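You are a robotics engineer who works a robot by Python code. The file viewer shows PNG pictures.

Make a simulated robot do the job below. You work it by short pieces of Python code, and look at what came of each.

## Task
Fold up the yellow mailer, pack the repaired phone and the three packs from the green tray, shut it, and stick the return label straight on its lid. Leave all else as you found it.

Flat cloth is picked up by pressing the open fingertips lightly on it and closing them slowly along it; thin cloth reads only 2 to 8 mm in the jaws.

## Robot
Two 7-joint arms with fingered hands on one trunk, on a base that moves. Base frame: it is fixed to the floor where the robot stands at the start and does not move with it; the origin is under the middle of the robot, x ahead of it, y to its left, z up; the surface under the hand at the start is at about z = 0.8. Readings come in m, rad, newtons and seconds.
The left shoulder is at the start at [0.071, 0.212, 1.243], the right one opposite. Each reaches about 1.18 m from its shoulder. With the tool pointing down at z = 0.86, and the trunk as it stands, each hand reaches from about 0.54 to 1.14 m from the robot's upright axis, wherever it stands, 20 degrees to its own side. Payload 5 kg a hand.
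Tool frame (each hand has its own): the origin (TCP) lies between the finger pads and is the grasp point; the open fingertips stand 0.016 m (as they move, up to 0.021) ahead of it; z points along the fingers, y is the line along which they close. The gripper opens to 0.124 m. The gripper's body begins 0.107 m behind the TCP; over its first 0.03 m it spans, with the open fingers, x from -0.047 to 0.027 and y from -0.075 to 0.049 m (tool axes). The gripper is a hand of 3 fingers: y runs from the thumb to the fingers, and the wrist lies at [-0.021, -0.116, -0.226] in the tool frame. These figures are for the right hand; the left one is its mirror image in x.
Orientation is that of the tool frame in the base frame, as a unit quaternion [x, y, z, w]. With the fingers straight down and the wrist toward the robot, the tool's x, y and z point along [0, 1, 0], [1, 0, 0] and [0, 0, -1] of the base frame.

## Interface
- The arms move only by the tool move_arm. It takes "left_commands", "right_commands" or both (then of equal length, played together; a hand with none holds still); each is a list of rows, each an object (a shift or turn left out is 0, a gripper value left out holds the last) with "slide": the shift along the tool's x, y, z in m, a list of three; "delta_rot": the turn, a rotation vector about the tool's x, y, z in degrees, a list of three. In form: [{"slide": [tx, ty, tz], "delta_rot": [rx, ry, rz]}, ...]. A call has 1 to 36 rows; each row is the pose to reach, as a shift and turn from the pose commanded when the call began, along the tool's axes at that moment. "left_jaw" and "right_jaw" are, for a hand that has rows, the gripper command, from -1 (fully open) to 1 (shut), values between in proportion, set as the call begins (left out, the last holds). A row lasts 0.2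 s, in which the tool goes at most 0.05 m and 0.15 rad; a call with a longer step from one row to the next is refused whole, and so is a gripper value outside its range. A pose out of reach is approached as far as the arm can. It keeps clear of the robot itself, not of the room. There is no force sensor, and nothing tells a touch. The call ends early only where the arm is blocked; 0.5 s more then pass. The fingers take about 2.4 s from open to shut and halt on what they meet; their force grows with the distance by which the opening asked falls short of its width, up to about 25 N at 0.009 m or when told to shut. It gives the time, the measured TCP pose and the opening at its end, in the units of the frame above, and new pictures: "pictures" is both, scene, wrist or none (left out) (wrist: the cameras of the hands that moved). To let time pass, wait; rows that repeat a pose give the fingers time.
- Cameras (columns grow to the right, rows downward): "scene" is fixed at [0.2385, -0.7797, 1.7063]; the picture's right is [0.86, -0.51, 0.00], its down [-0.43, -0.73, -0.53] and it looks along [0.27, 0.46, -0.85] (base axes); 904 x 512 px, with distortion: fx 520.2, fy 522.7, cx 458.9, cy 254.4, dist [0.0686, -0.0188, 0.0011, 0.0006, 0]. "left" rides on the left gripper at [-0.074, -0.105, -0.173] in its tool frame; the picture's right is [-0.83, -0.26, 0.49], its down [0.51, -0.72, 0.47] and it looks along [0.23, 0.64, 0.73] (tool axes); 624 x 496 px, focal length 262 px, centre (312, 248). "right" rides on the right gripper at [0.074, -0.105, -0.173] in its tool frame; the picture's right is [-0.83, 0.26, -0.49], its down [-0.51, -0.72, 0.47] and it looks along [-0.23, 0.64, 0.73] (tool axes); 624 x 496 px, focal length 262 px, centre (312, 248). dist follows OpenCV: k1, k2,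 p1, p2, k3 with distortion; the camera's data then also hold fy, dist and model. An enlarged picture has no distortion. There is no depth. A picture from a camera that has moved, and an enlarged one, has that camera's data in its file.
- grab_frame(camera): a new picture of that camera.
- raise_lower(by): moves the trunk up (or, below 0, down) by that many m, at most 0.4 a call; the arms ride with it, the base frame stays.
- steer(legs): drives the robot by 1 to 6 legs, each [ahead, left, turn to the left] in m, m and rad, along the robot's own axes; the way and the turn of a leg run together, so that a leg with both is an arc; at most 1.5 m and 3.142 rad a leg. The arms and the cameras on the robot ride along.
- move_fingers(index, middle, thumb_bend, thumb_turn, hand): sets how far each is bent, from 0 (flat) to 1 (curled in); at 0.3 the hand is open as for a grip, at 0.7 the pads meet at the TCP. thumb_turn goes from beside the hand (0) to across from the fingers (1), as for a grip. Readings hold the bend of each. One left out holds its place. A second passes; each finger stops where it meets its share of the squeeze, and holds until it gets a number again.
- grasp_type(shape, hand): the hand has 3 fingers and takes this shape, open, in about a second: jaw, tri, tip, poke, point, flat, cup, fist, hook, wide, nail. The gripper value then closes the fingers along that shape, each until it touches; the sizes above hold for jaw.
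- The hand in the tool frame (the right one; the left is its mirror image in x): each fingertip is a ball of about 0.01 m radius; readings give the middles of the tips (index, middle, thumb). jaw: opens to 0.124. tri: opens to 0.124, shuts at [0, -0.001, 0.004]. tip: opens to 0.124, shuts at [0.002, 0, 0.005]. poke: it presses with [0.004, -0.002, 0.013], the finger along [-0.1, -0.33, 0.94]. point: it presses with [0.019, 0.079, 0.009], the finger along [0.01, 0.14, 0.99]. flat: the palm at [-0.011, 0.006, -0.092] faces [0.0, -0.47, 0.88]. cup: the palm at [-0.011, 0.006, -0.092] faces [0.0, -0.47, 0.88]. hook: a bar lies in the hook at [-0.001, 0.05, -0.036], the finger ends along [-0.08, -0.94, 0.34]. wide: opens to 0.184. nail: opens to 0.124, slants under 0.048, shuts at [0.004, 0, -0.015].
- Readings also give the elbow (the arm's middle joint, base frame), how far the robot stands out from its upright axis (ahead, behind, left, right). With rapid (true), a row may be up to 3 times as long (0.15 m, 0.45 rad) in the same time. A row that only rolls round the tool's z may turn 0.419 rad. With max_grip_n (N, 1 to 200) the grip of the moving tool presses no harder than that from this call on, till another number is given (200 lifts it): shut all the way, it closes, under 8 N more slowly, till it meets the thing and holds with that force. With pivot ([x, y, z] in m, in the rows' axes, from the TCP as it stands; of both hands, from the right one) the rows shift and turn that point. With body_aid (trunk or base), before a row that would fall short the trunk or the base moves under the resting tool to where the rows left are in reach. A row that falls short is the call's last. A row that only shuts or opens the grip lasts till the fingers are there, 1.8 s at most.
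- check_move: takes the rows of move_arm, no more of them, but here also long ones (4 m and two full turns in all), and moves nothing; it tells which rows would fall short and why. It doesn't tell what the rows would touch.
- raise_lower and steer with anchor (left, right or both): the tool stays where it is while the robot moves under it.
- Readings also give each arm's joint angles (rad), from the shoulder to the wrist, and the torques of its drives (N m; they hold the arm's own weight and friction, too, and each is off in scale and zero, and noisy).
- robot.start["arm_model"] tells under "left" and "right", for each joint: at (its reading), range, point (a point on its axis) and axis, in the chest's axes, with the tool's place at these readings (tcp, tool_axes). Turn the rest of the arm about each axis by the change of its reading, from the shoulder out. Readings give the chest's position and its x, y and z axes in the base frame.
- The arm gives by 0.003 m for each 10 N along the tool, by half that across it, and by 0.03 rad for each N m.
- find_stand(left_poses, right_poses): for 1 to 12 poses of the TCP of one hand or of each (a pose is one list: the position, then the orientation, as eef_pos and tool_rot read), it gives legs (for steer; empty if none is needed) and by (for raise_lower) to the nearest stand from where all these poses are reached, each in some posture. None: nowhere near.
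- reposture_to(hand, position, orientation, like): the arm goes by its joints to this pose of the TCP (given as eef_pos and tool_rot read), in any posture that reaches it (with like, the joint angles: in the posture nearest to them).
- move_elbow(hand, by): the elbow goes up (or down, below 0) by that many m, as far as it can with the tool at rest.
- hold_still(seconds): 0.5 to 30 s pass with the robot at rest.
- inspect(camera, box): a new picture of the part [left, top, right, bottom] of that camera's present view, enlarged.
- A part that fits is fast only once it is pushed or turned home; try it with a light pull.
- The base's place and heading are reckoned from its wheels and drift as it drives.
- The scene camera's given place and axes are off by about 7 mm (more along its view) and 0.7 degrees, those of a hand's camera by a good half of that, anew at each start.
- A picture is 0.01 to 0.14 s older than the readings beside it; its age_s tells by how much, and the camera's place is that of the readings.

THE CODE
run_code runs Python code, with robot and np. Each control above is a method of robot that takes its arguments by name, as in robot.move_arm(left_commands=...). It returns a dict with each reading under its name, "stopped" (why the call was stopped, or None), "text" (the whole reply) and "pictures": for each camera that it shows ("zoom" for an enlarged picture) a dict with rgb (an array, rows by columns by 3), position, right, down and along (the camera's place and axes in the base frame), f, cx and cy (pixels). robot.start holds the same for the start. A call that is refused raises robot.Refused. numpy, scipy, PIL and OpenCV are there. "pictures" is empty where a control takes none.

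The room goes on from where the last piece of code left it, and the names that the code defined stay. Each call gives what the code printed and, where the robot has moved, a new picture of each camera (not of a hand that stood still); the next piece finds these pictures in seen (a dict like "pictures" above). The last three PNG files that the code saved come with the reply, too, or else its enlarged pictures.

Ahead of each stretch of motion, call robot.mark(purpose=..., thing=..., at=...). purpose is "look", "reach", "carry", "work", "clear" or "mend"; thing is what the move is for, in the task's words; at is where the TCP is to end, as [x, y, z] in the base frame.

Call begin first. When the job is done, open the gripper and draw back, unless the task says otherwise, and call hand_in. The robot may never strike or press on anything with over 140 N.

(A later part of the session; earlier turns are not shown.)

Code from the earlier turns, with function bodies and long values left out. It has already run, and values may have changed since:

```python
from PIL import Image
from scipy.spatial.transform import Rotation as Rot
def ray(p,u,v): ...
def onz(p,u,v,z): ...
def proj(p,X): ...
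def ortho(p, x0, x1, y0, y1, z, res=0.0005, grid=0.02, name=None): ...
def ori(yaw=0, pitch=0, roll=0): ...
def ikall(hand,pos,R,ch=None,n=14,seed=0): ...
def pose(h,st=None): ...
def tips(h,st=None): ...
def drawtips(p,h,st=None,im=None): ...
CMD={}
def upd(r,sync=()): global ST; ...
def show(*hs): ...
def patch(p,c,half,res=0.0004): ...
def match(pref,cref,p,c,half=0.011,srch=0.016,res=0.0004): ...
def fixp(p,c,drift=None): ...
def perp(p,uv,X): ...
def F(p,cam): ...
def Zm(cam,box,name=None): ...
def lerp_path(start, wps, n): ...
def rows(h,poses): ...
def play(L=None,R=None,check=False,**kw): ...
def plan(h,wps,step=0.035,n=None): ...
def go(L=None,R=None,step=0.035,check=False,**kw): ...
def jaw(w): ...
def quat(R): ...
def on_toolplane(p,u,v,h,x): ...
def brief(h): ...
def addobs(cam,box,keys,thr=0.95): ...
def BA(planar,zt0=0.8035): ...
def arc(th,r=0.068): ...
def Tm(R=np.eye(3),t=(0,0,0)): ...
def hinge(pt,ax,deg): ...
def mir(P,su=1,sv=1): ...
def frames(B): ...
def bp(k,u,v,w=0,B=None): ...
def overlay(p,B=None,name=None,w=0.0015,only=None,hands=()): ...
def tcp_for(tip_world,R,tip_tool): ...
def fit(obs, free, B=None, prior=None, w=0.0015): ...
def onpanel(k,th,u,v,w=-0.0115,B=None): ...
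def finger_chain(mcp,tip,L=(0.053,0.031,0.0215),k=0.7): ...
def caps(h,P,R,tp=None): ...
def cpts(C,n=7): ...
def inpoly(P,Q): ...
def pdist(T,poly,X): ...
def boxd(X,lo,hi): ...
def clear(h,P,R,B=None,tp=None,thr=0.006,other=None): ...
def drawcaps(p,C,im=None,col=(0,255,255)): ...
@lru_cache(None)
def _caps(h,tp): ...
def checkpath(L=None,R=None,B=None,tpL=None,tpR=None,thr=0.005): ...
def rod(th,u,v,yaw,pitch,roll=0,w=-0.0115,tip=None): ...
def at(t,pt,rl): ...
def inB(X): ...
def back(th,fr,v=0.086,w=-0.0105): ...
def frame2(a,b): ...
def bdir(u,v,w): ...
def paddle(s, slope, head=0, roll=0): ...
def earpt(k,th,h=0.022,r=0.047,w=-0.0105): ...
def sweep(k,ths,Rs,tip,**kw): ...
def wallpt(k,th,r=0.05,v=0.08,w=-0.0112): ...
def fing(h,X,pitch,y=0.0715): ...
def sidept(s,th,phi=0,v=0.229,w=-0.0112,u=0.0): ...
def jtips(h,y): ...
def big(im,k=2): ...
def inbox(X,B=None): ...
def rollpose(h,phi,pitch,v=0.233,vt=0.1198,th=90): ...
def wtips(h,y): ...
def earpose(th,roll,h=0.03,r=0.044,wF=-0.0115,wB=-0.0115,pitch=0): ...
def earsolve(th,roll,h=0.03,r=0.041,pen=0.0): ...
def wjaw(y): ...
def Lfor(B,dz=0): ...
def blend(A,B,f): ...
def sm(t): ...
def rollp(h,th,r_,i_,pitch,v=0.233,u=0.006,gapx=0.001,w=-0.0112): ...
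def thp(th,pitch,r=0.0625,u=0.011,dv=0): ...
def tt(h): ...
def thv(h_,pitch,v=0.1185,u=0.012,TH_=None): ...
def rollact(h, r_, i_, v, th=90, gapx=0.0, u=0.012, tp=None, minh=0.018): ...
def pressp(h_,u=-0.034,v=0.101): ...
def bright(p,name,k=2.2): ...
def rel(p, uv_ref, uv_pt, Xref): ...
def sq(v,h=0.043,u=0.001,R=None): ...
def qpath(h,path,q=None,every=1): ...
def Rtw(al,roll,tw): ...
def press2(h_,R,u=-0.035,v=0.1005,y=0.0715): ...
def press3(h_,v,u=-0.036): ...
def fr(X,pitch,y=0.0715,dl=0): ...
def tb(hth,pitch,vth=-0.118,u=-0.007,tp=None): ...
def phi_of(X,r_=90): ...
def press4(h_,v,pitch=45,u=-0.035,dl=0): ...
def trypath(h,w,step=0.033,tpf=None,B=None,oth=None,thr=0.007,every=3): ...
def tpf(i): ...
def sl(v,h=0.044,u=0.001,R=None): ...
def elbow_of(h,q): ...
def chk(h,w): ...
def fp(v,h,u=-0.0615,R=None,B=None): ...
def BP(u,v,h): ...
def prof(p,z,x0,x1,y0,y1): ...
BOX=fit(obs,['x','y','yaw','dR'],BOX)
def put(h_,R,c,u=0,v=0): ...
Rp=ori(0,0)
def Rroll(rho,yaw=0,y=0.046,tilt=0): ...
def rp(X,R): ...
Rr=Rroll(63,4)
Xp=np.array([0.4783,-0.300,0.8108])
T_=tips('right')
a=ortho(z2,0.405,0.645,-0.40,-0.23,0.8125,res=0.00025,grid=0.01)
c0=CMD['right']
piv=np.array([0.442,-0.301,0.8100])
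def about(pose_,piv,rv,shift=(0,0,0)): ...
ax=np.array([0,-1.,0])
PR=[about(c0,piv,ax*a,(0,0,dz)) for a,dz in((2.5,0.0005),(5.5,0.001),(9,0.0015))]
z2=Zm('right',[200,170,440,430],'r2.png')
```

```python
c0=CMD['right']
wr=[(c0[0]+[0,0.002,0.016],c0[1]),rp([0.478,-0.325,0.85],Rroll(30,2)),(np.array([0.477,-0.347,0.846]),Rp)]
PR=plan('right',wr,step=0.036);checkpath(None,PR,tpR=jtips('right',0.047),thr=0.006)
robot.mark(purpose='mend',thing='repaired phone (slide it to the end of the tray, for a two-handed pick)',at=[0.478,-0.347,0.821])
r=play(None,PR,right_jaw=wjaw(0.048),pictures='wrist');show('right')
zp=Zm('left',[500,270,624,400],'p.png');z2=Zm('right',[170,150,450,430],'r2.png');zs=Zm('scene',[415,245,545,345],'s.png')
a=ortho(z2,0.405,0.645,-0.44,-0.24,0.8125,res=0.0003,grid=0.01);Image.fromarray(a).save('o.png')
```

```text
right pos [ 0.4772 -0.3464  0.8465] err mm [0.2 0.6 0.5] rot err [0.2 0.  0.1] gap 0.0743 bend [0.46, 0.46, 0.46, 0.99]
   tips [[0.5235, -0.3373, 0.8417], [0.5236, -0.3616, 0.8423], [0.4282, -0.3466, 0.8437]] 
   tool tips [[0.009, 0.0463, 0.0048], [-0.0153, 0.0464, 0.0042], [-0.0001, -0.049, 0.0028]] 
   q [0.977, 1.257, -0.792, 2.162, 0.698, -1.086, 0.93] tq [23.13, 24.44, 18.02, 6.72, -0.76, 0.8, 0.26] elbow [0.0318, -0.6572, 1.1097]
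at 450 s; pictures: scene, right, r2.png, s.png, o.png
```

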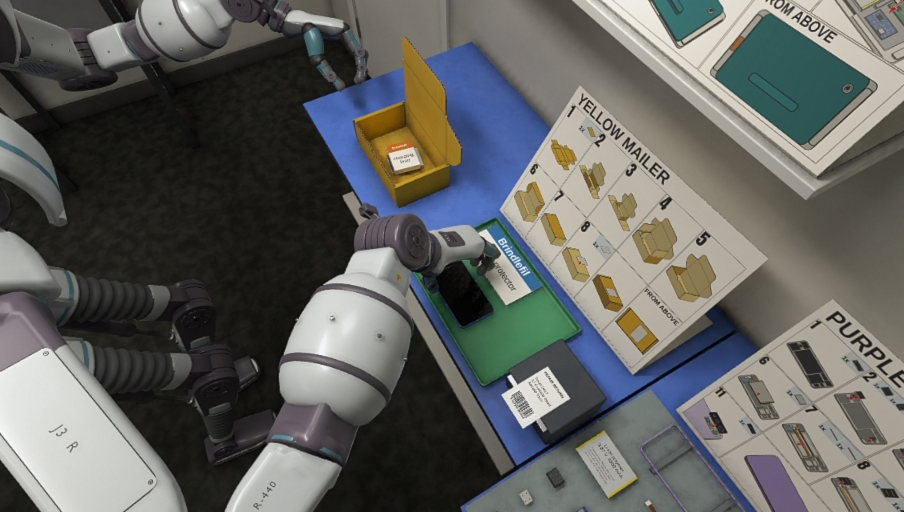

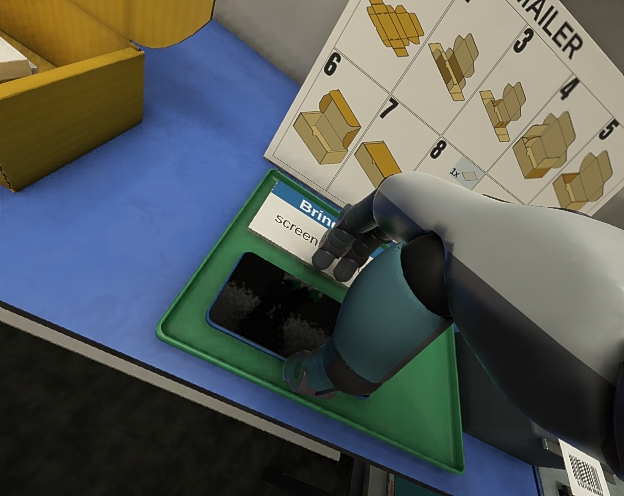

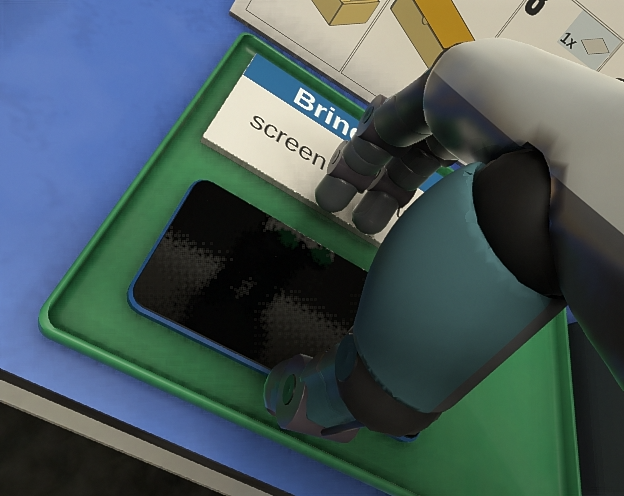

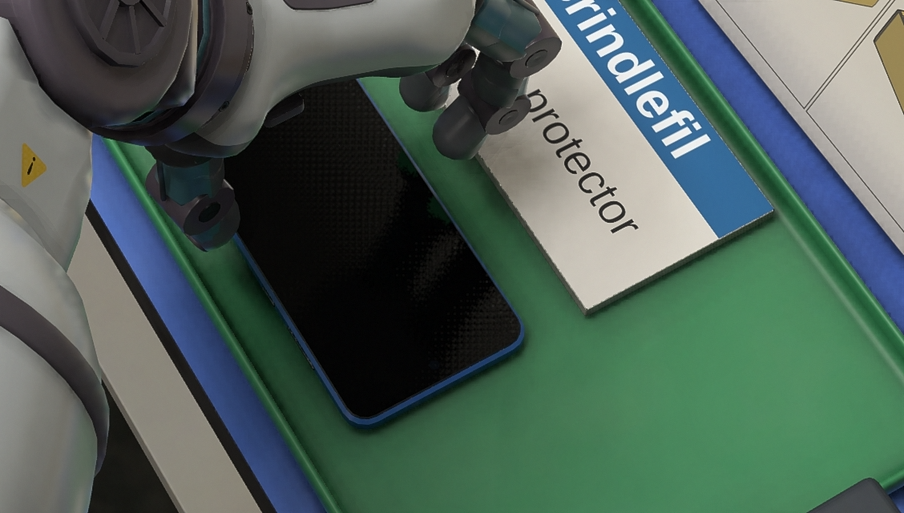

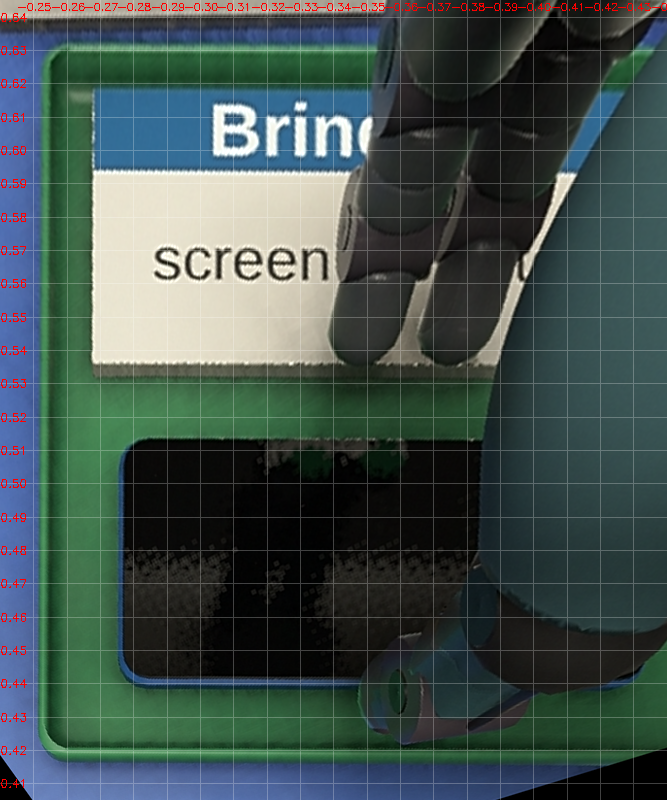

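```python
yy=-0.352
r=play(None,[(np.array([0.4775,yy,z]),Rp) for z in(0.836,0.827,0.8208)]);show('right')
r=play(None,[(np.array([0.4778,yy,0.8208]),Rp)]*3,right_jaw=wjaw(0.040),max_grip_n=5);show('right')
PR=[(np.array([0.4778+0.004*max(0,(f-0.5)*2),yy-0.102*(f*f*(3-2*f)),0.8208]),Rp) for f in np.linspace(0,1,9)[1:]]
r=play(None,PR,pictures='wrist');show('right')
z2=Zm('right',[100,130,480,430],'r2.png');zs=Zm('scene',[415,245,595,390],'s.png')
a=ortho(z2,0.405,0.645,-0.56,-0.24,0.8125,res=0.0004,grid=0.01);Image.fromarray(a).save('o.png')
```

```text
right pos [ 0.4803 -0.3518  0.8204] err mm [ 2.8  0.2 -0.4] rot err [0.2 0.  0.1] gap 0.0734 bend [0.46, 0.46, 0.46, 0.99]
   tips [[0.5266, -0.3427, 0.8156], [0.5267, -0.367, 0.8162], [0.432, -0.3518, 0.8177]] 
   tool tips [[0.009, 0.0463, 0.0048], [-0.0153, 0.0464, 0.0042], [0.0001, -0.0483, 0.0027]] 
   q [0.944, 1.246, -0.801, 2.131, 0.661, -1.045, 0.934] tq [20.39, 24.5, 16.15, 6.29, -0.59, 0.59, 0.13] elbow [0.0244, -0.6564, 1.1014]
right pos [ 0.4785 -0.3534  0.8206] err mm [ 0.7 -1.4 -0.2] rot err [0.2 0.  0.1] gap 0.0688 bend [0.48, 0.48, 0.48, 0.99]
   tips [[0.5223, -0.344, 0.8157], [0.5225, -0.3692, 0.8159], [0.433, -0.3529, 0.8169]] 
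   tool tips [[0.0093, 0.0438, 0.0049], [-0.0159, 0.044, 0.0047], [0.0006, -0.0455, 0.0037]] 
   q [0.942, 1.248, -0.801, 2.133, 0.661, -1.044, 0.934] tq [22.05, 25.35, 18.53, 7.11, -0.65, 0.64, 0.22] elbow [0.0244, -0.6564, 1.1014]
right pos [ 0.4819 -0.4545  0.8205] err mm [ 0.1 -0.5 -0.3] rot err [0.2 0.  0.1] gap 0.0688 bend [0.48, 0.48, 0.48, 0.99]
   tips [[0.5246, -0.4451, 0.815], [0.5259, -0.4703, 0.8158], [0.4354, -0.4535, 0.8167]] 
   tool tips [[0.0093, 0.0427, 0.0055], [-0.0159, 0.044, 0.0047], [0.0011, -0.0465, 0.0038]] 
   q [0.89, 1.403, -0.775, 2.012, 0.82, -0.82, 0.799] tq [18.48, 30.7, 17.0, 4.77, -0.61, 0.42, 0.1] elbow [-0.0119, -0.6788, 1.1573]
at 454 s; pictures: scene, right, r2.png, s.png, o.png
```

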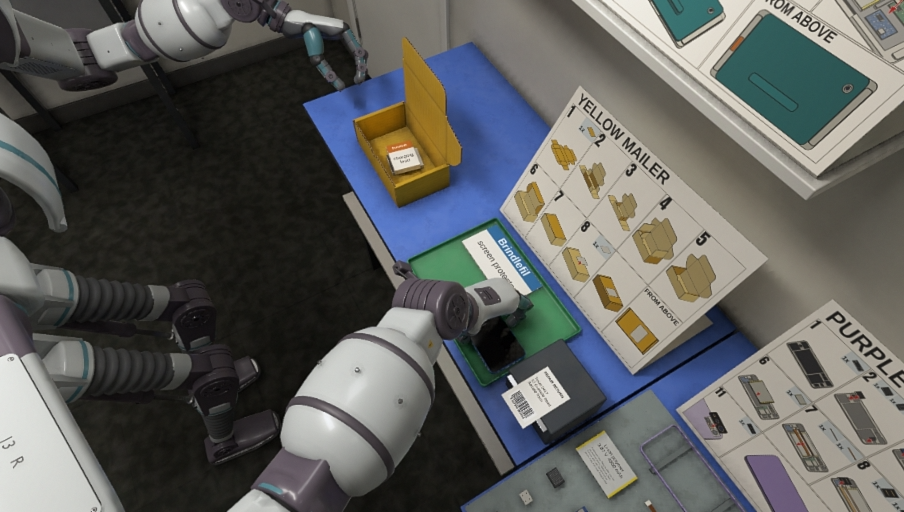

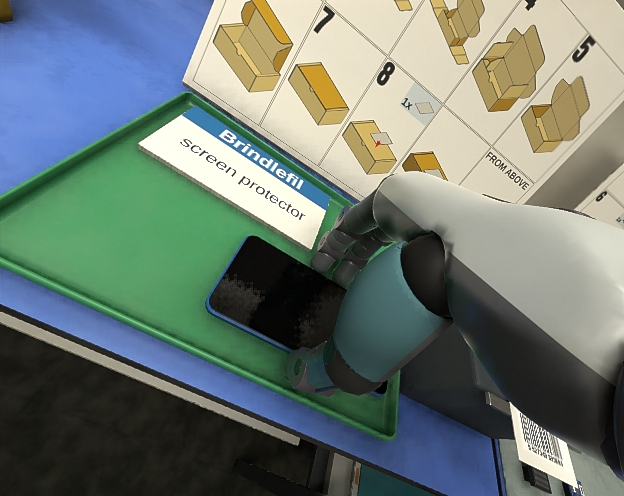

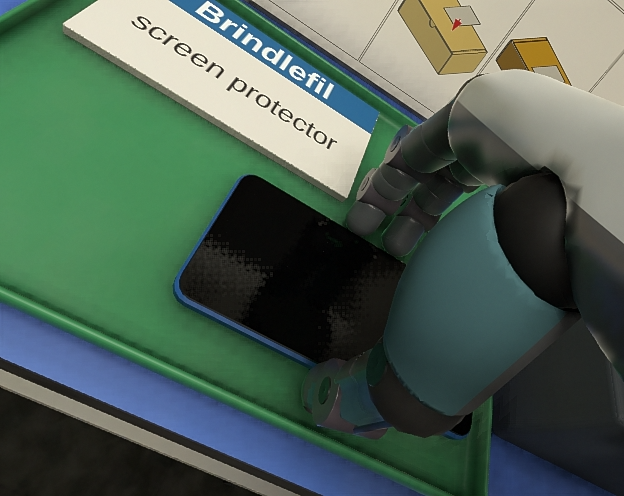

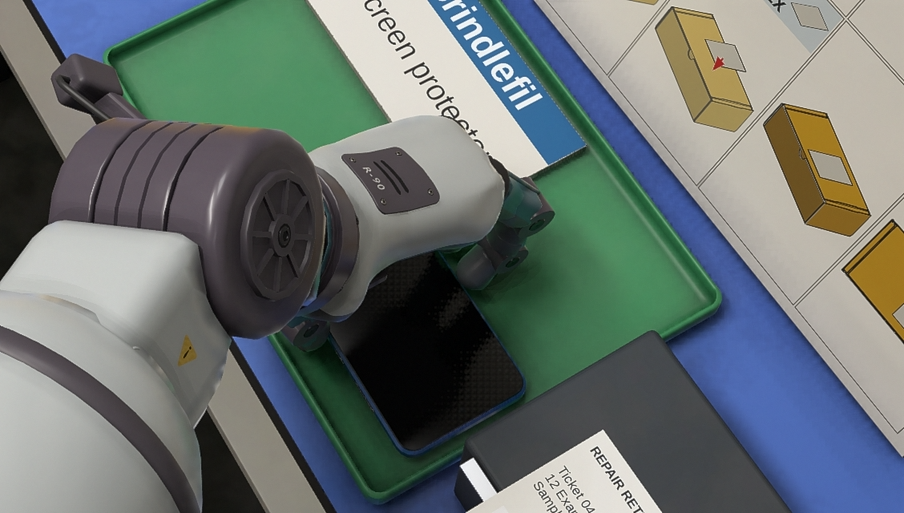

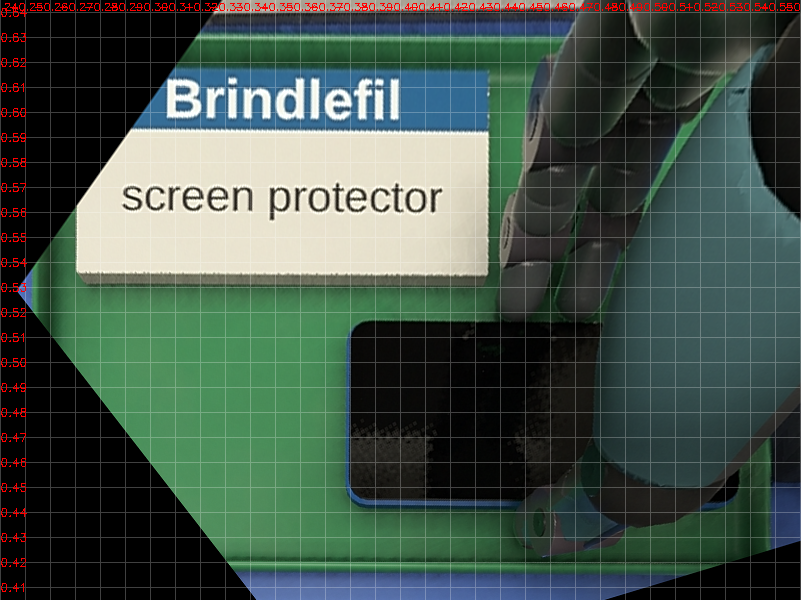

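```python
zs0=Zm('scene',[480,335,540,385],'s0.png')
PR=[(np.array([0.4818,y_,0.8208]),Rp) for y_ in(-0.458,-0.462,-0.4645)]
r=play(None,PR,pictures='wrist');show('right')
zs1=Zm('scene',[480,335,540,385],'s1.png');z2=Zm('right',[100,130,480,450],'r2.png')
Image.fromarray(np.concatenate([zs0['rgb'][:,150:750],zs1['rgb'][:,150:750]],1)).save('s.png')
a=ortho(z2,0.405,0.645,-0.56,-0.24,0.8125,res=0.0004,grid=0.01);Image.fromarray(a).save('o.png')
```

```text
right pos [ 0.4818 -0.4642  0.821 ] err mm [0.  0.3 0.2] rot err [0.2 0.  0.1] gap 0.0685 bend [0.48, 0.48, 0.48, 0.99]
   tips [[0.5245, -0.4548, 0.8155], [0.5257, -0.479, 0.816], [0.4353, -0.4632, 0.8172]] 
   tool tips [[0.0093, 0.0427, 0.0055], [-0.0149, 0.0439, 0.005], [0.0011, -0.0465, 0.0038]] 
   q [0.885, 1.415, -0.773, 2.0, 0.84, -0.799, 0.78] tq [19.45, 32.88, 17.77, 4.75, -0.93, 0.28, 0.05] elbow [-0.0122, -0.6796, 1.1674]
at 455 s; pictures: scene, right, r2.png, s.png, o.png
```

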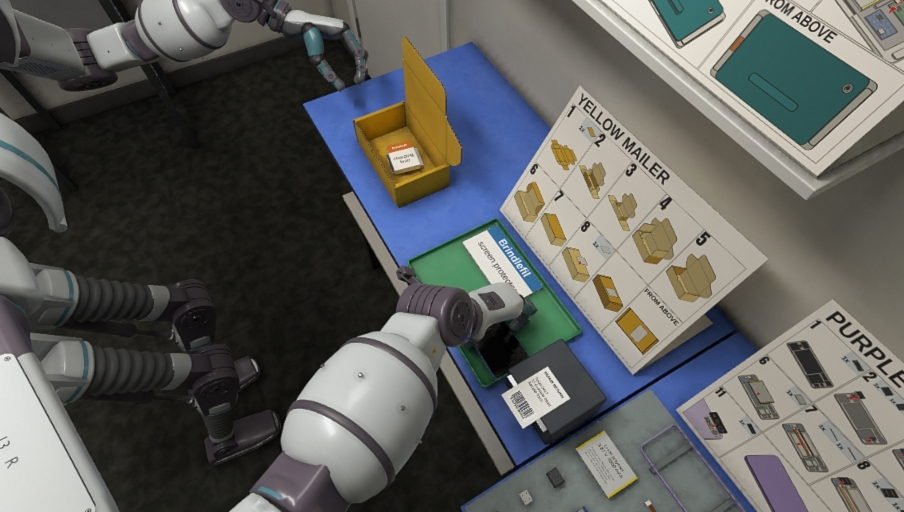

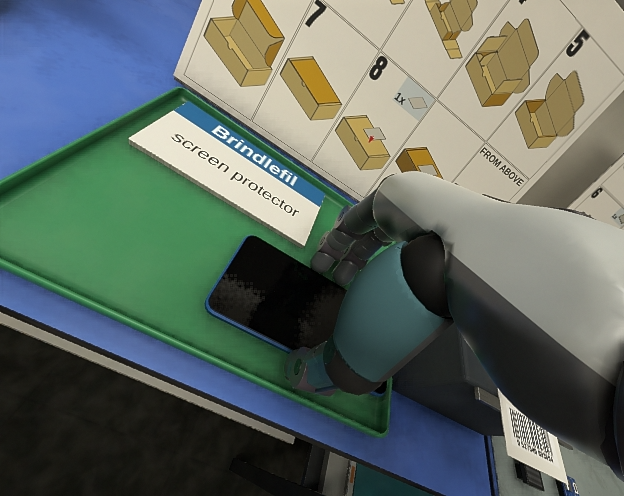

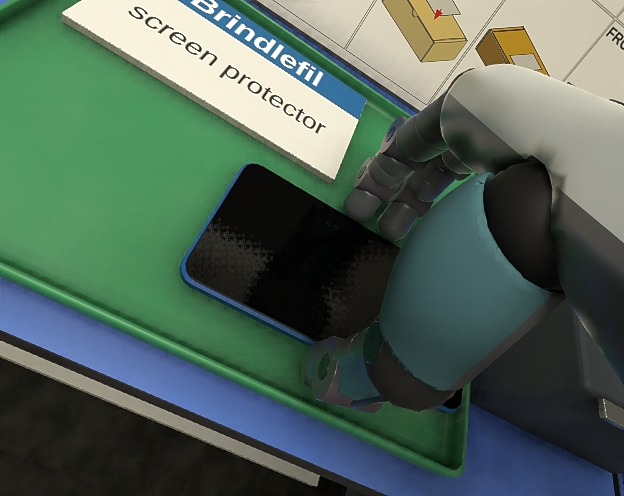

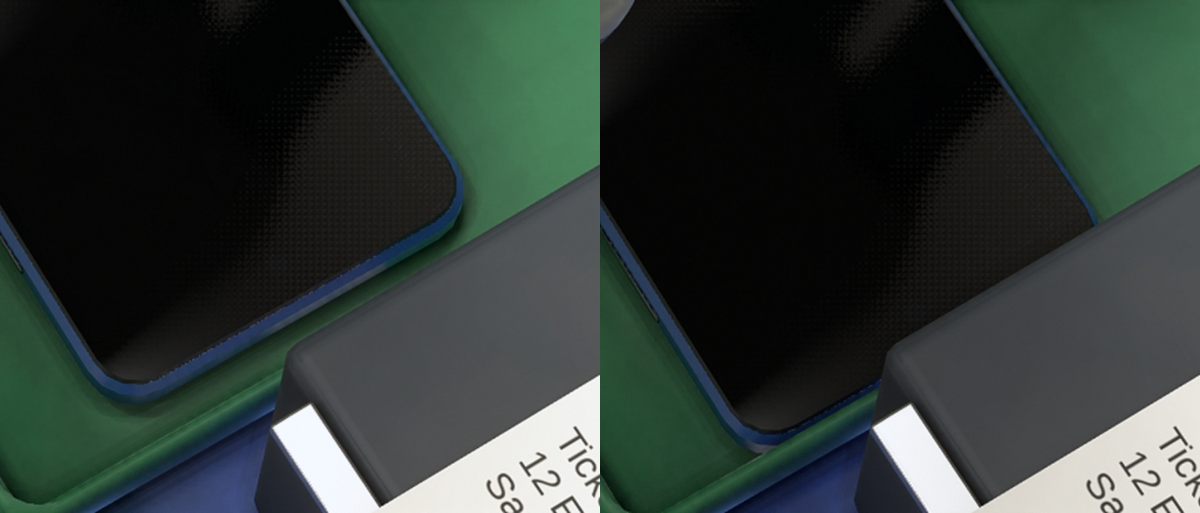

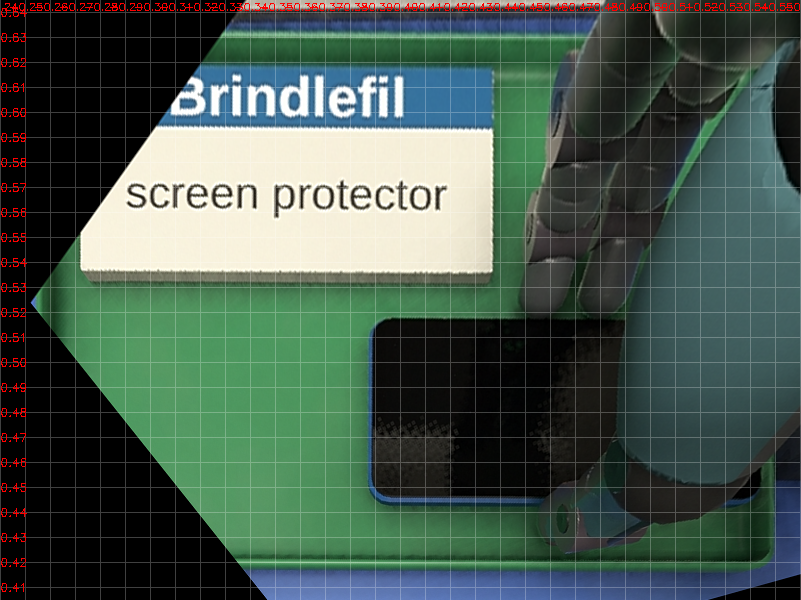

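```python
za=Zm('scene',[322,58,378,96],'a.png')
im=Image.fromarray(za['rgb']);im.save('a.png')
zb=Zm('left',[270,225,345,360],'b.png')
show('left')
```

```text
left pos [0.5025 0.1684 0.9129] err mm [-1.3 -1.8  0.9] rot err [-0.1  0.1  0.2] gap 0.0271 bend [0.61, 0.62, 0.62, 1.0]
   tips [[0.5261, 0.1606, 0.9154], [0.5247, 0.1775, 0.8987], [0.4782, 0.1642, 0.9107]] 
   tool tips [[-0.0078, 0.0232, 0.0049], [0.0159, 0.0226, 0.0035], [-0.0004, -0.0245, 0.0038]] 
   q [0.597, 0.756, -0.182, 2.121, 1.049, -0.976, 0.855] tq [26.35, 12.28, 12.87, 10.72, 0.95, 2.07, -0.31] elbow [0.0072, 0.5341, 0.9006]
at 455 s; pictures: a.png, b.png
```

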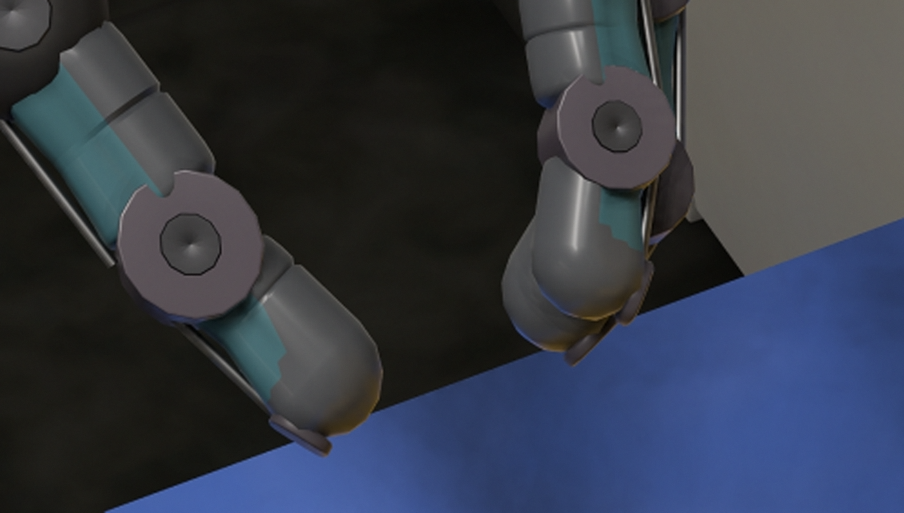

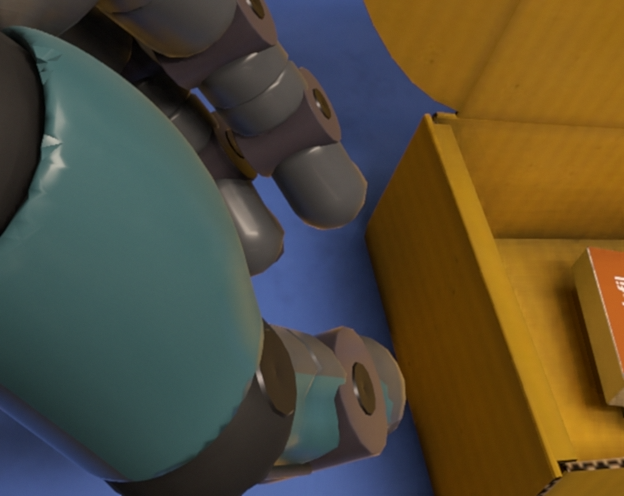

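```python
RK=ori(-90,-3);yk=0.083
TK=np.array(wtips('left',yk));fm=(TK[0]+TK[1])/2
def pk(x,y,z): return (tcp_for([x,y,z],RK,fm),RK)
print((pk(0.480,-0.374,0.813)[0]+TK@RK.T).round(4))
wl=[(np.array([0.485,0.10,0.935]),ori(-25,0,-32)),(np.array([0.47,-0.04,0.935]),ori(-62,0,-12)),(np.array([0.475,-0.20,0.915]),ori(-86,-2,0)),pk(0.480,-0.362,0.86),pk(0.480,-0.370,0.832)]
PL=trypath('left',wl,step=0.036,tpf=lambda i:wtips('left',min(yk,0.024+0.007*i)),oth=caps('right',*CMD['right']),thr=0.012)
r=play(PL+[pk(0.480,-0.379,0.8125)],None,check=True)
```

```text
[[ 0.4678 -0.374   0.813 ]
 [ 0.4922 -0.374   0.813 ]
 [ 0.4763 -0.2073  0.8227]]
20 rows
0 [ 0.64  0.77 -0.21  2.11  1.08 -1.    0.8 ] 0.0
3 [ 0.81  0.77 -0.34  2.09  1.17 -1.13  0.63] 0.0
6 [ 1.    0.7  -0.5   2.05  1.21 -1.28  0.42] 0.0
9 [ 1.15  0.57 -0.67  2.    1.2  -1.38  0.18] 0.0
12 [ 1.29  0.4  -0.85  1.9   1.16 -1.44 -0.05] 0.0
15 [ 1.38  0.19 -1.    1.72  1.11 -1.42 -0.28] 0.0
18 [ 1.38  0.06 -1.07  1.54  1.07 -1.35 -0.37] 0.0
19 [ 1.36  0.05 -1.09  1.51  1.05 -1.32 -0.39] 0.0
every row is in reach
left fingertips at the last pose, as now bent (base frame): [[0.469, -0.319, 0.808], [0.493, -0.319, 0.809], [0.477, -0.271, 0.812]]
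at 455 s; pictures: scene
```

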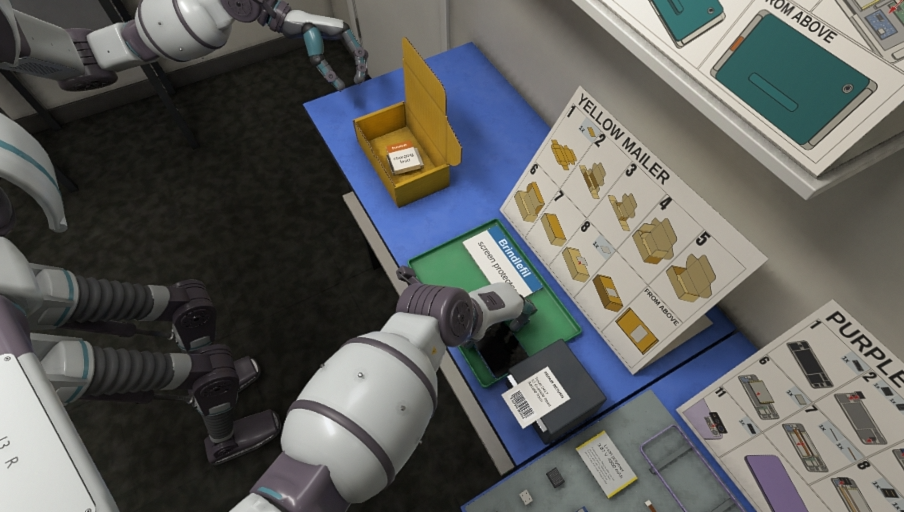

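```python
robot.mark(purpose='reach',thing='repaired phone (left nails to its free end, to raise it for the right hand)',at=pk(0.480,-0.377,0.813)[0].tolist())
cr=CMD['right'];Pr=(np.array([0.4815,-0.4645,0.8172]),Rp)
PR=[cr]*3+[(np.array([0.4815,-0.4645,0.819]),Rp)]+[Pr]*(len(PL)-4)
r=play(PL,PR,left_jaw=wjaw(yk),right_jaw=wjaw(0.0485),pictures='both');show()
z2=Zm('right',[100,130,480,450],'r2.png');zl=Zm('left',[170,110,450,400],'l.png')
a=ortho(z2,0.405,0.645,-0.56,-0.24,0.8115,res=0.0004,grid=0.01);Image.fromarray(a).save('o.png')
```

```text
left pos [ 0.4757 -0.2881  0.8343] err mm [-0.6 -1.1 -0.3] rot err [0.4 0.2 0.3] gap 0.1466 bend [0.27, 0.26, 0.01, 1.0]
   tips [[0.467, -0.3707, 0.833], [0.4911, -0.3699, 0.8308], [0.4755, -0.2054, 0.8433]] 
   tool tips [[-0.0092, 0.0825, -0.0036], [0.0149, 0.0819, -0.0015], [0.0003, -0.0831, -0.004]] 
   q [1.361, 0.049, -1.094, 1.511, 1.052, -1.321, -0.379] tq [42.73, -13.21, 13.75, 11.72, 1.02, 1.28, -0.13] elbow [0.3057, 0.2, 0.9575]
right pos [ 0.4816 -0.465   0.8197] err mm [ 0.1 -0.5  2.5] rot err [ 0.  -0.5  0. ] gap 0.0762 bend [0.46, 0.45, 0.45, 0.99]
   tips [[0.5293, -0.4555, 0.8146], [0.53, -0.4808, 0.8151], [0.431, -0.4636, 0.8164]] 
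   tool tips [[0.0095, 0.0477, 0.0055], [-0.0158, 0.0484, 0.005], [0.0014, -0.0506, 0.0029]] 
   q [0.881, 1.414, -0.773, 1.998, 0.826, -0.794, 0.789] tq [16.82, 31.08, 14.71, 4.34, -0.28, 0.04, 0.32] elbow [-0.0158, -0.6793, 1.1634]
at 460 s; pictures: scene, right, left, r2.png, l.png, o.png
```

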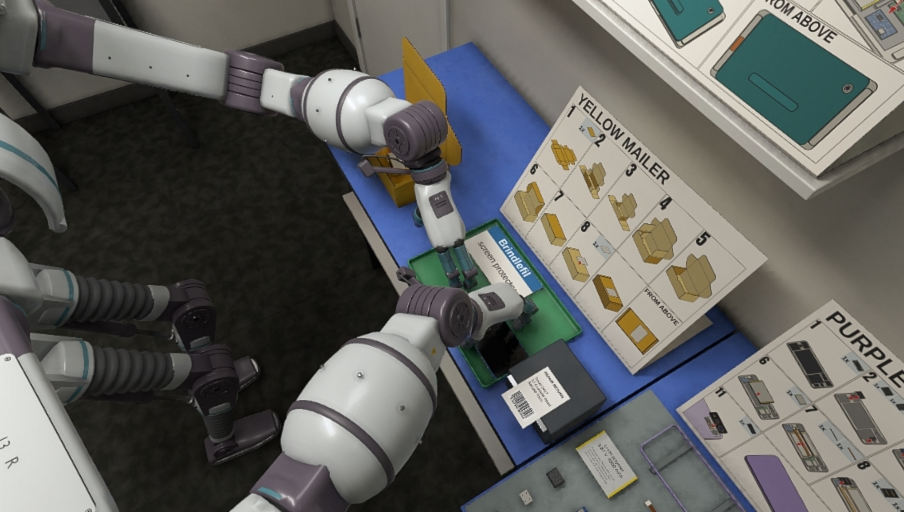

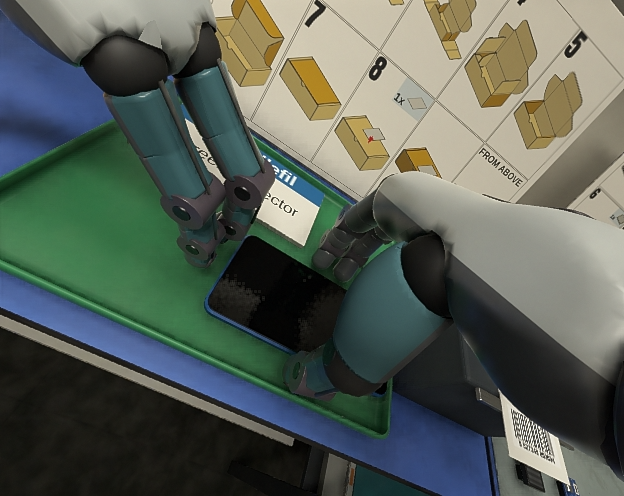

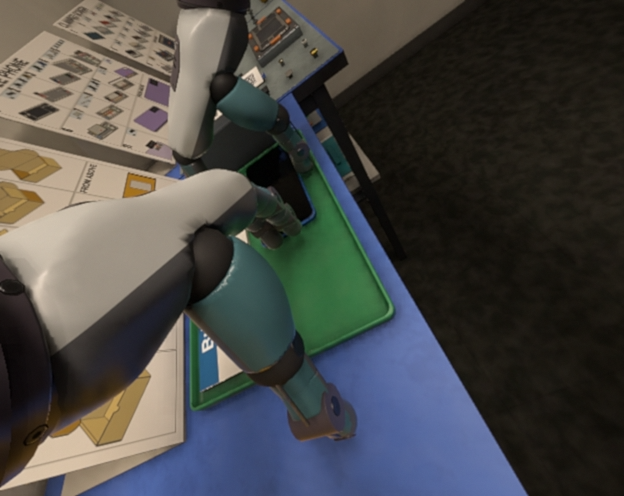

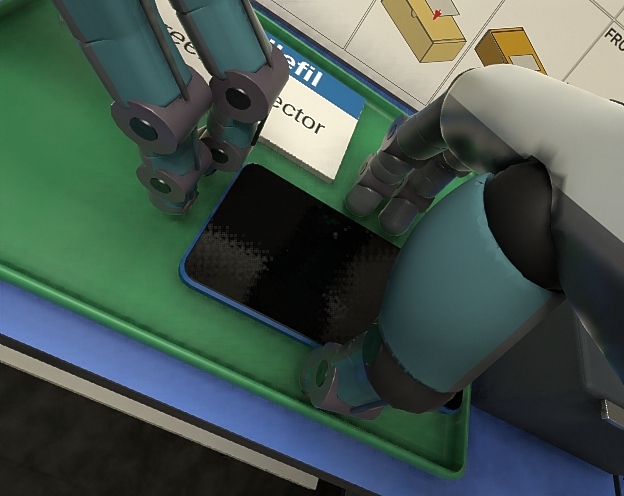

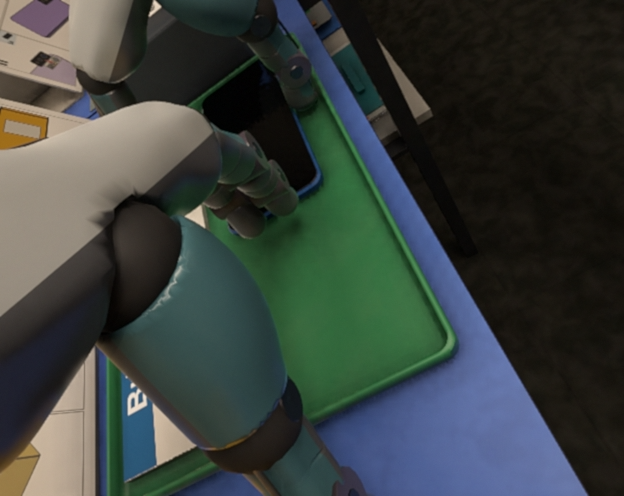

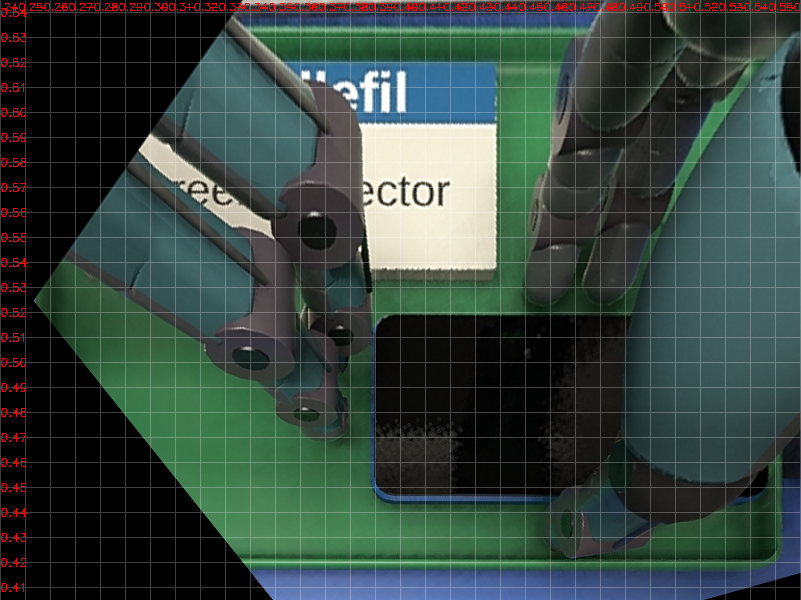

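```python
za=Zm('right',[165,185,265,275],'a.png')
def onx(p,u,v,x):
    o,d=ray(p,u,v);return o+d*(x-o[0])/d[0]
for nm,a in(('PIP',(143,128)),('DIP',(160,185))): print(nm,[onx(z2,*a,x).round(4).tolist() for x in(0.455,0.457)])
print(proj(za,tips('left')[:2]).round(0))
```

```text
PIP [[0.455, -0.3601, 0.8819], [0.457, -0.3593, 0.8789]]
DIP [[0.455, -0.3697, 0.8565], [0.457, -0.3691, 0.8528]]
[[221. 381.]
 [315. 247.]]
at 460 s; pictures: a.png
```

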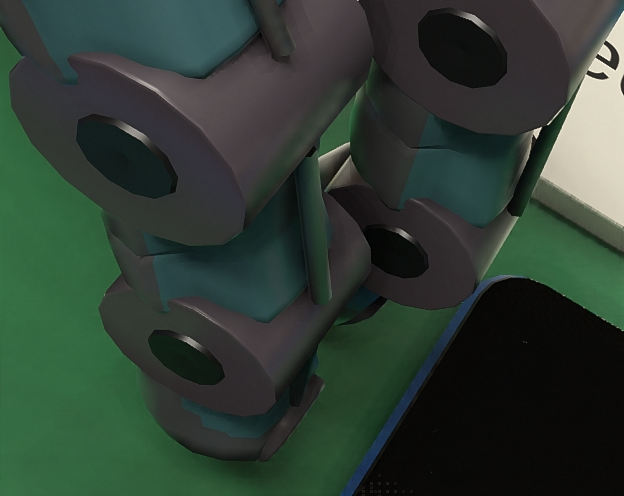

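```python
RK=ori(-90,-0.7);fm=np.array([0.003,0.100,-0.018])
PL=plan('left',[pk(0.4815,-0.368,0.832),pk(0.4815,-0.371,0.821)],n=4)
r=play(PL,None,left_jaw=-1,pictures='wrist');show('left')
za=Zm('right',[165,185,265,300],'a.png');print(proj(za,tips('left')[:2]).round(0))
```

```text
left pos [ 0.4785 -0.2711  0.8043] err mm [ 0.  -0.3  0.1] rot err [ 0.1  0.  -0.1] gap 0.1838 bend [0.15, 0.16, 0.0, 1.0]
   tips [[0.4699, -0.3724, 0.8221], [0.4944, -0.3737, 0.8212], [0.4775, -0.1684, 0.8251]] 
   tool tips [[-0.0084, 0.1011, -0.0192], [0.0161, 0.1023, -0.0183], [-0.0012, -0.103, -0.0194]] 
   q [1.311, 0.091, -1.084, 1.517, 1.063, -1.262, -0.443] tq [42.08, -13.16, 12.97, 12.38, 1.18, 1.49, -0.07] elbow [0.2965, 0.2243, 0.9411]
[[244. 321.]
 [327. 220.]]
at 461 s; pictures: scene, left, a.png
```

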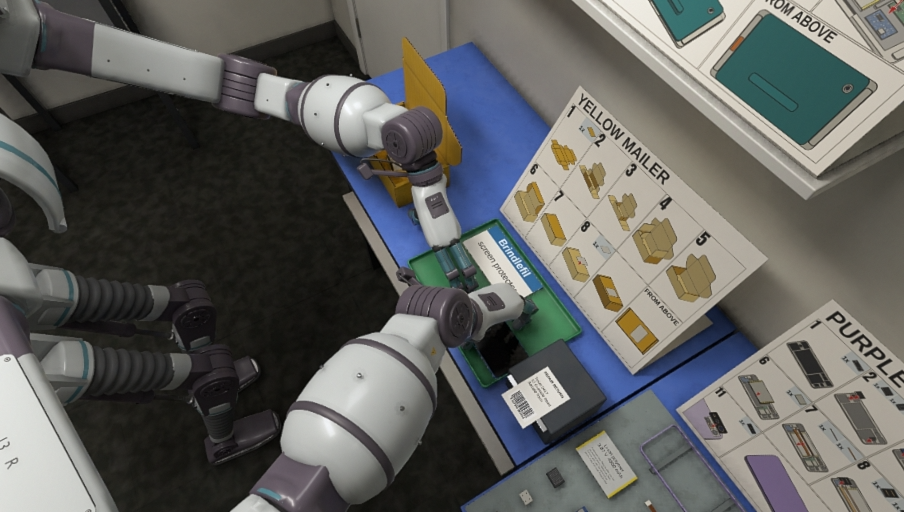

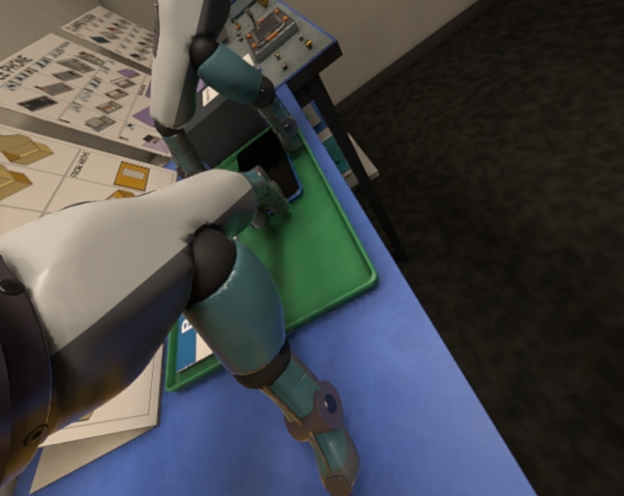

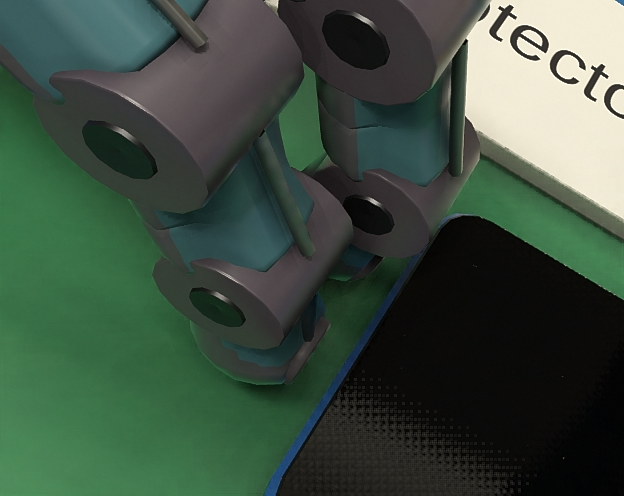

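```python
for nm,a,x in(('PIP',(120,150),0.458),('DIP',(217,307),0.458),('ball',(252,322),0.470),('nail',(308,352),0.470),('nail2',(287,384),0.4635),('nail3',(329,322),0.4765)): print(nm,onx(za,*a,x).round(4))
for a in((340,385),(300,445),(400,292)): print('phone end top',onz(za,*a,0.811).round(4))
for a in((325,392),(285,455)): print('phone end chamfer low',onz(za,*a,0.809).round(4))
```

```text
PIP [ 0.458  -0.3553  0.8673]
DIP [ 0.458  -0.3712  0.8447]
ball [ 0.47   -0.3736  0.8228]
nail [ 0.47   -0.3831  0.8228]
nail2 [ 0.4635 -0.3832  0.8229]
nail3 [ 0.4765 -0.3833  0.8227]
phone end top [ 0.4736 -0.3898  0.811 ]
phone end top [ 0.461  -0.3895  0.811 ]
phone end top [ 0.4954 -0.3901  0.811 ]
phone end chamfer low [ 0.4722 -0.3883  0.809 ]
phone end chamfer low [ 0.4592 -0.3883  0.809 ]
at 461 s; pictures: none, as the robot has not moved
```

```python
r=upd(robot.move_fingers(index=0.2,middle=0.2,hand='left'));show('left')
za=Zm('right',[165,185,265,300],'a.png');print(proj(za,tips('left')[:2]).round(0))
```

```text
left pos [ 0.4792 -0.27    0.8058] err mm [0.7 0.8 1.6] rot err [-0.2 -0.  -0. ] gap 0.1824 bend [0.2, 0.19, 0.0, 1.0]
   tips [[0.4683, -0.3642, 0.8153], [0.4945, -0.3668, 0.8134], [0.478, -0.1672, 0.826]] 
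   tool tips [[-0.0109, 0.0941, -0.0103], [0.0153, 0.0967, -0.0084], [-0.0012, -0.103, -0.0194]] 
   q [1.309, 0.093, -1.08, 1.52, 1.065, -1.258, -0.445] tq [40.04, -11.91, 12.36, 9.47, 0.98, 0.93, -0.08] elbow [0.2951, 0.2223, 0.9387]
[[186. 321.]
 [285. 222.]]
at 463 s; pictures: scene, a.png
```

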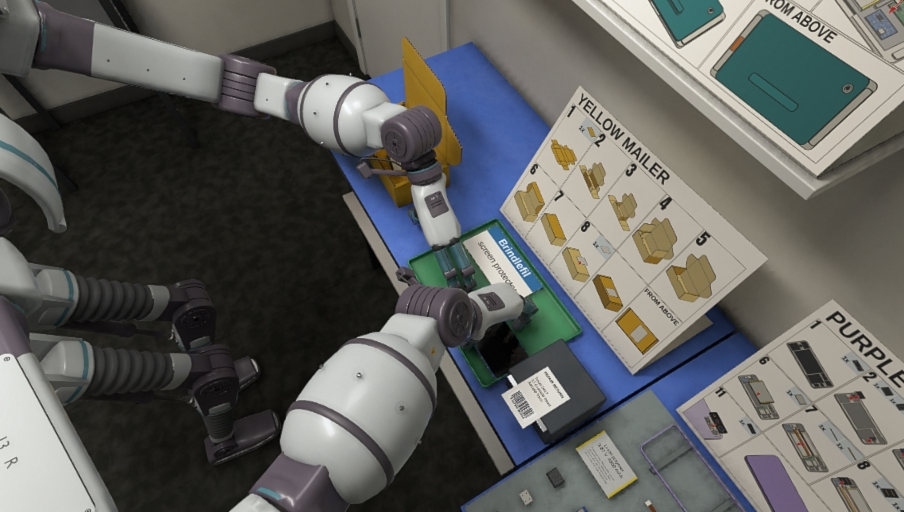

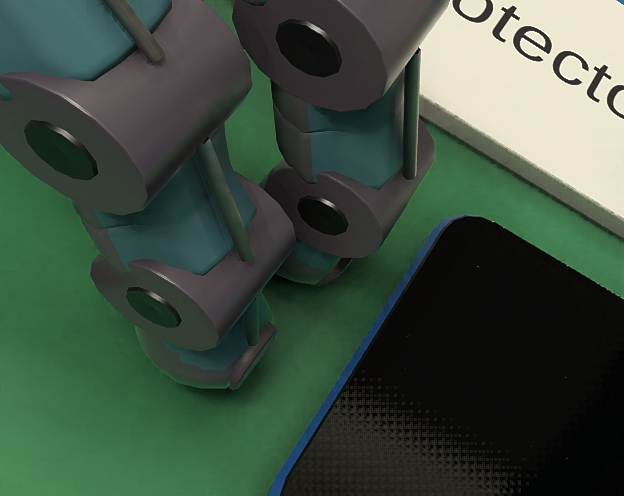

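```python
r=upd(robot.move_fingers(thumb_turn=0.25,hand='left'));show('left')
T_=tt('left');fm=(T_[0]+T_[1])/2;print(fm)
for pit in(10,13,16):
    RK=ori(-90,pit);P,R=pk(0.4815,-0.376,0.8140)
    print(pit,(P+T_@R.T).round(4).tolist(),clear('left',P,R,BOX,T_,0.012,caps('right',*CMD['right'])))
```

```text
left pos [ 0.4783 -0.2716  0.8077] err mm [-0.2 -0.8  3.5] rot err [-0.9 -0.1  0.1] gap 0.1765 bend [0.24, 0.19, 0.0, 0.96]
   tips [[0.4682, -0.3578, 0.812], [0.4935, -0.3672, 0.8126], [0.4547, -0.1665, 0.8287]] 
   tool tips [[-0.0103, 0.0862, -0.004], [0.015, 0.0956, -0.0045], [-0.0233, -0.1051, -0.0215]] 
   q [1.306, 0.096, -1.075, 1.525, 1.066, -1.25, -0.447] tq [39.01, -13.85, 10.32, 11.02, 0.85, 0.49, -0.33] elbow [0.2928, 0.2244, 0.9389]
[ 0.0023  0.0909 -0.0043]
10 [[0.4688, -0.3714, 0.8129], [0.4942, -0.3806, 0.8151], [0.4558, -0.18, 0.797]] {'idx3~table': 2.1, 'mid3~table': 4.3, 'th2~table': 8.8, 'th3~table': -10.8}
13 [[0.4688, -0.3715, 0.8127], [0.4942, -0.3805, 0.8153], [0.4558, -0.1811, 0.7867]] {'idx3~table': 1.9, 'mid3~table': 4.5, 'th2~table': -1.2, 'th3~table': -10.8}
16 [[0.4688, -0.3716, 0.8125], [0.4942, -0.3804, 0.8155], [0.4558, -0.1828, 0.7766]] {'idx3~table': 1.7, 'mid3~table': 4.7, 'th2~table': -11.3, 'th3~table': -10.8}
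at 464 s; pictures: scene, left
```

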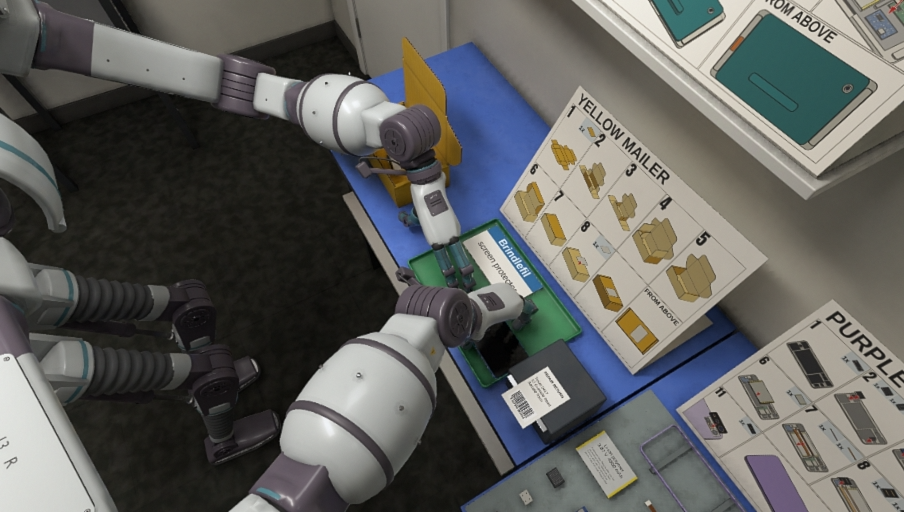

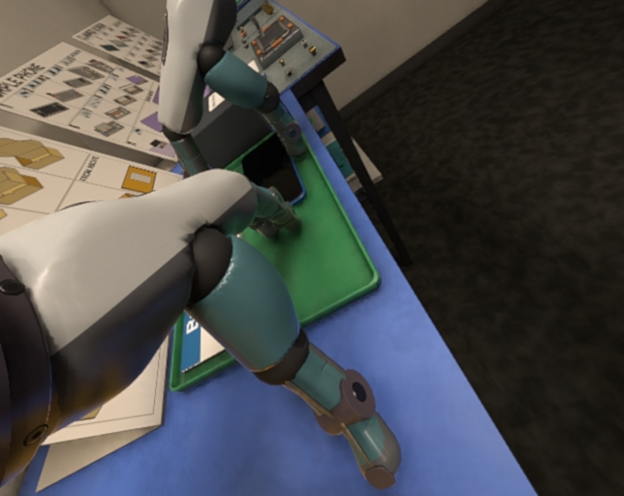

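```python
r=upd(robot.hold_still(seconds=0.5));show()
print(r['text'][:600])
```

```text
left pos [ 0.4781 -0.2718  0.8079] err mm [-0.4 -1.   3.7] rot err [-0.9 -0.   0.1] gap 0.177 bend [0.23, 0.19, 0.0, 0.9]
   tips [[0.4685, -0.3566, 0.8111], [0.4934, -0.3662, 0.8138], [0.4448, -0.1663, 0.83]] 
   tool tips [[-0.0098, 0.0848, -0.0029], [0.0151, 0.0945, -0.0055], [-0.0331, -0.1055, -0.0225]] 
   q [1.306, 0.096, -1.075, 1.525, 1.066, -1.251, -0.447] tq [38.46, -11.29, 10.73, 9.14, 0.83, 0.21, -0.51] elbow [0.2928, 0.2244, 0.9389]
right pos [ 0.4825 -0.4645  0.8201] err mm [1.  0.  2.9] rot err [-0.1 -0.1 -0.1] gap 0.0791 bend [0.46, 0.45, 0.43, 0.99]
   tips [[0.5302, -0.4551, 0.8147], [0.5298, -0.4801, 0.8154], [0.4336, -0.4633, 0.8153]] 
   tool tips [[0.0095, 0.0477, 0.0055], [-0.0155, 0.0473, 0.0048], [0.0011, -0.0489, 0.0047]] 
   q [0.883, 1.414, -0.773, 1.998, 0.831, -0.798, 0.785] tq [17.2, 29.14, 15.74, 4.05, -0.1, 0.33, 0.17] elbow [-0.0158, -0.6793, 1.1634]
clock: 464.4
left_eef_pos: [0.4781, -0.2718, 0.8079]
left_tool_rot: [1.0, 0.001, 0.0, 0.002]
left_finger_gap: 0.177
left_shape: fingers
left_bend: [0.23, 0.19, 0.0, 0.9]
left_fingertips: [[-0.0098, 0.0848, -0.0029], [0.0151, 0.0945, -0.0055], [-0.0331, -0.1055, -0.0225]]
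left_joint angles: [1.306, 0.096, -1.075, 1.525, 1.066, -1.251, -0.447]
left_joint torques: [38.46, -11.29, 10.73, 9.14, 0.83, 0.21, -0.51]
left_elbow: [0.2928, 0.2244, 0.9389]
right_eef_pos: [0.4825, -0.4645, 0.8201]
right_tool_rot: [0.708, 0.707, 0.0, 0.001]
right_finger_gap: 0.0791
right_shape: wide
right_bend: [0.46, 0.45,
at 464 s; pictures: scene, right
```

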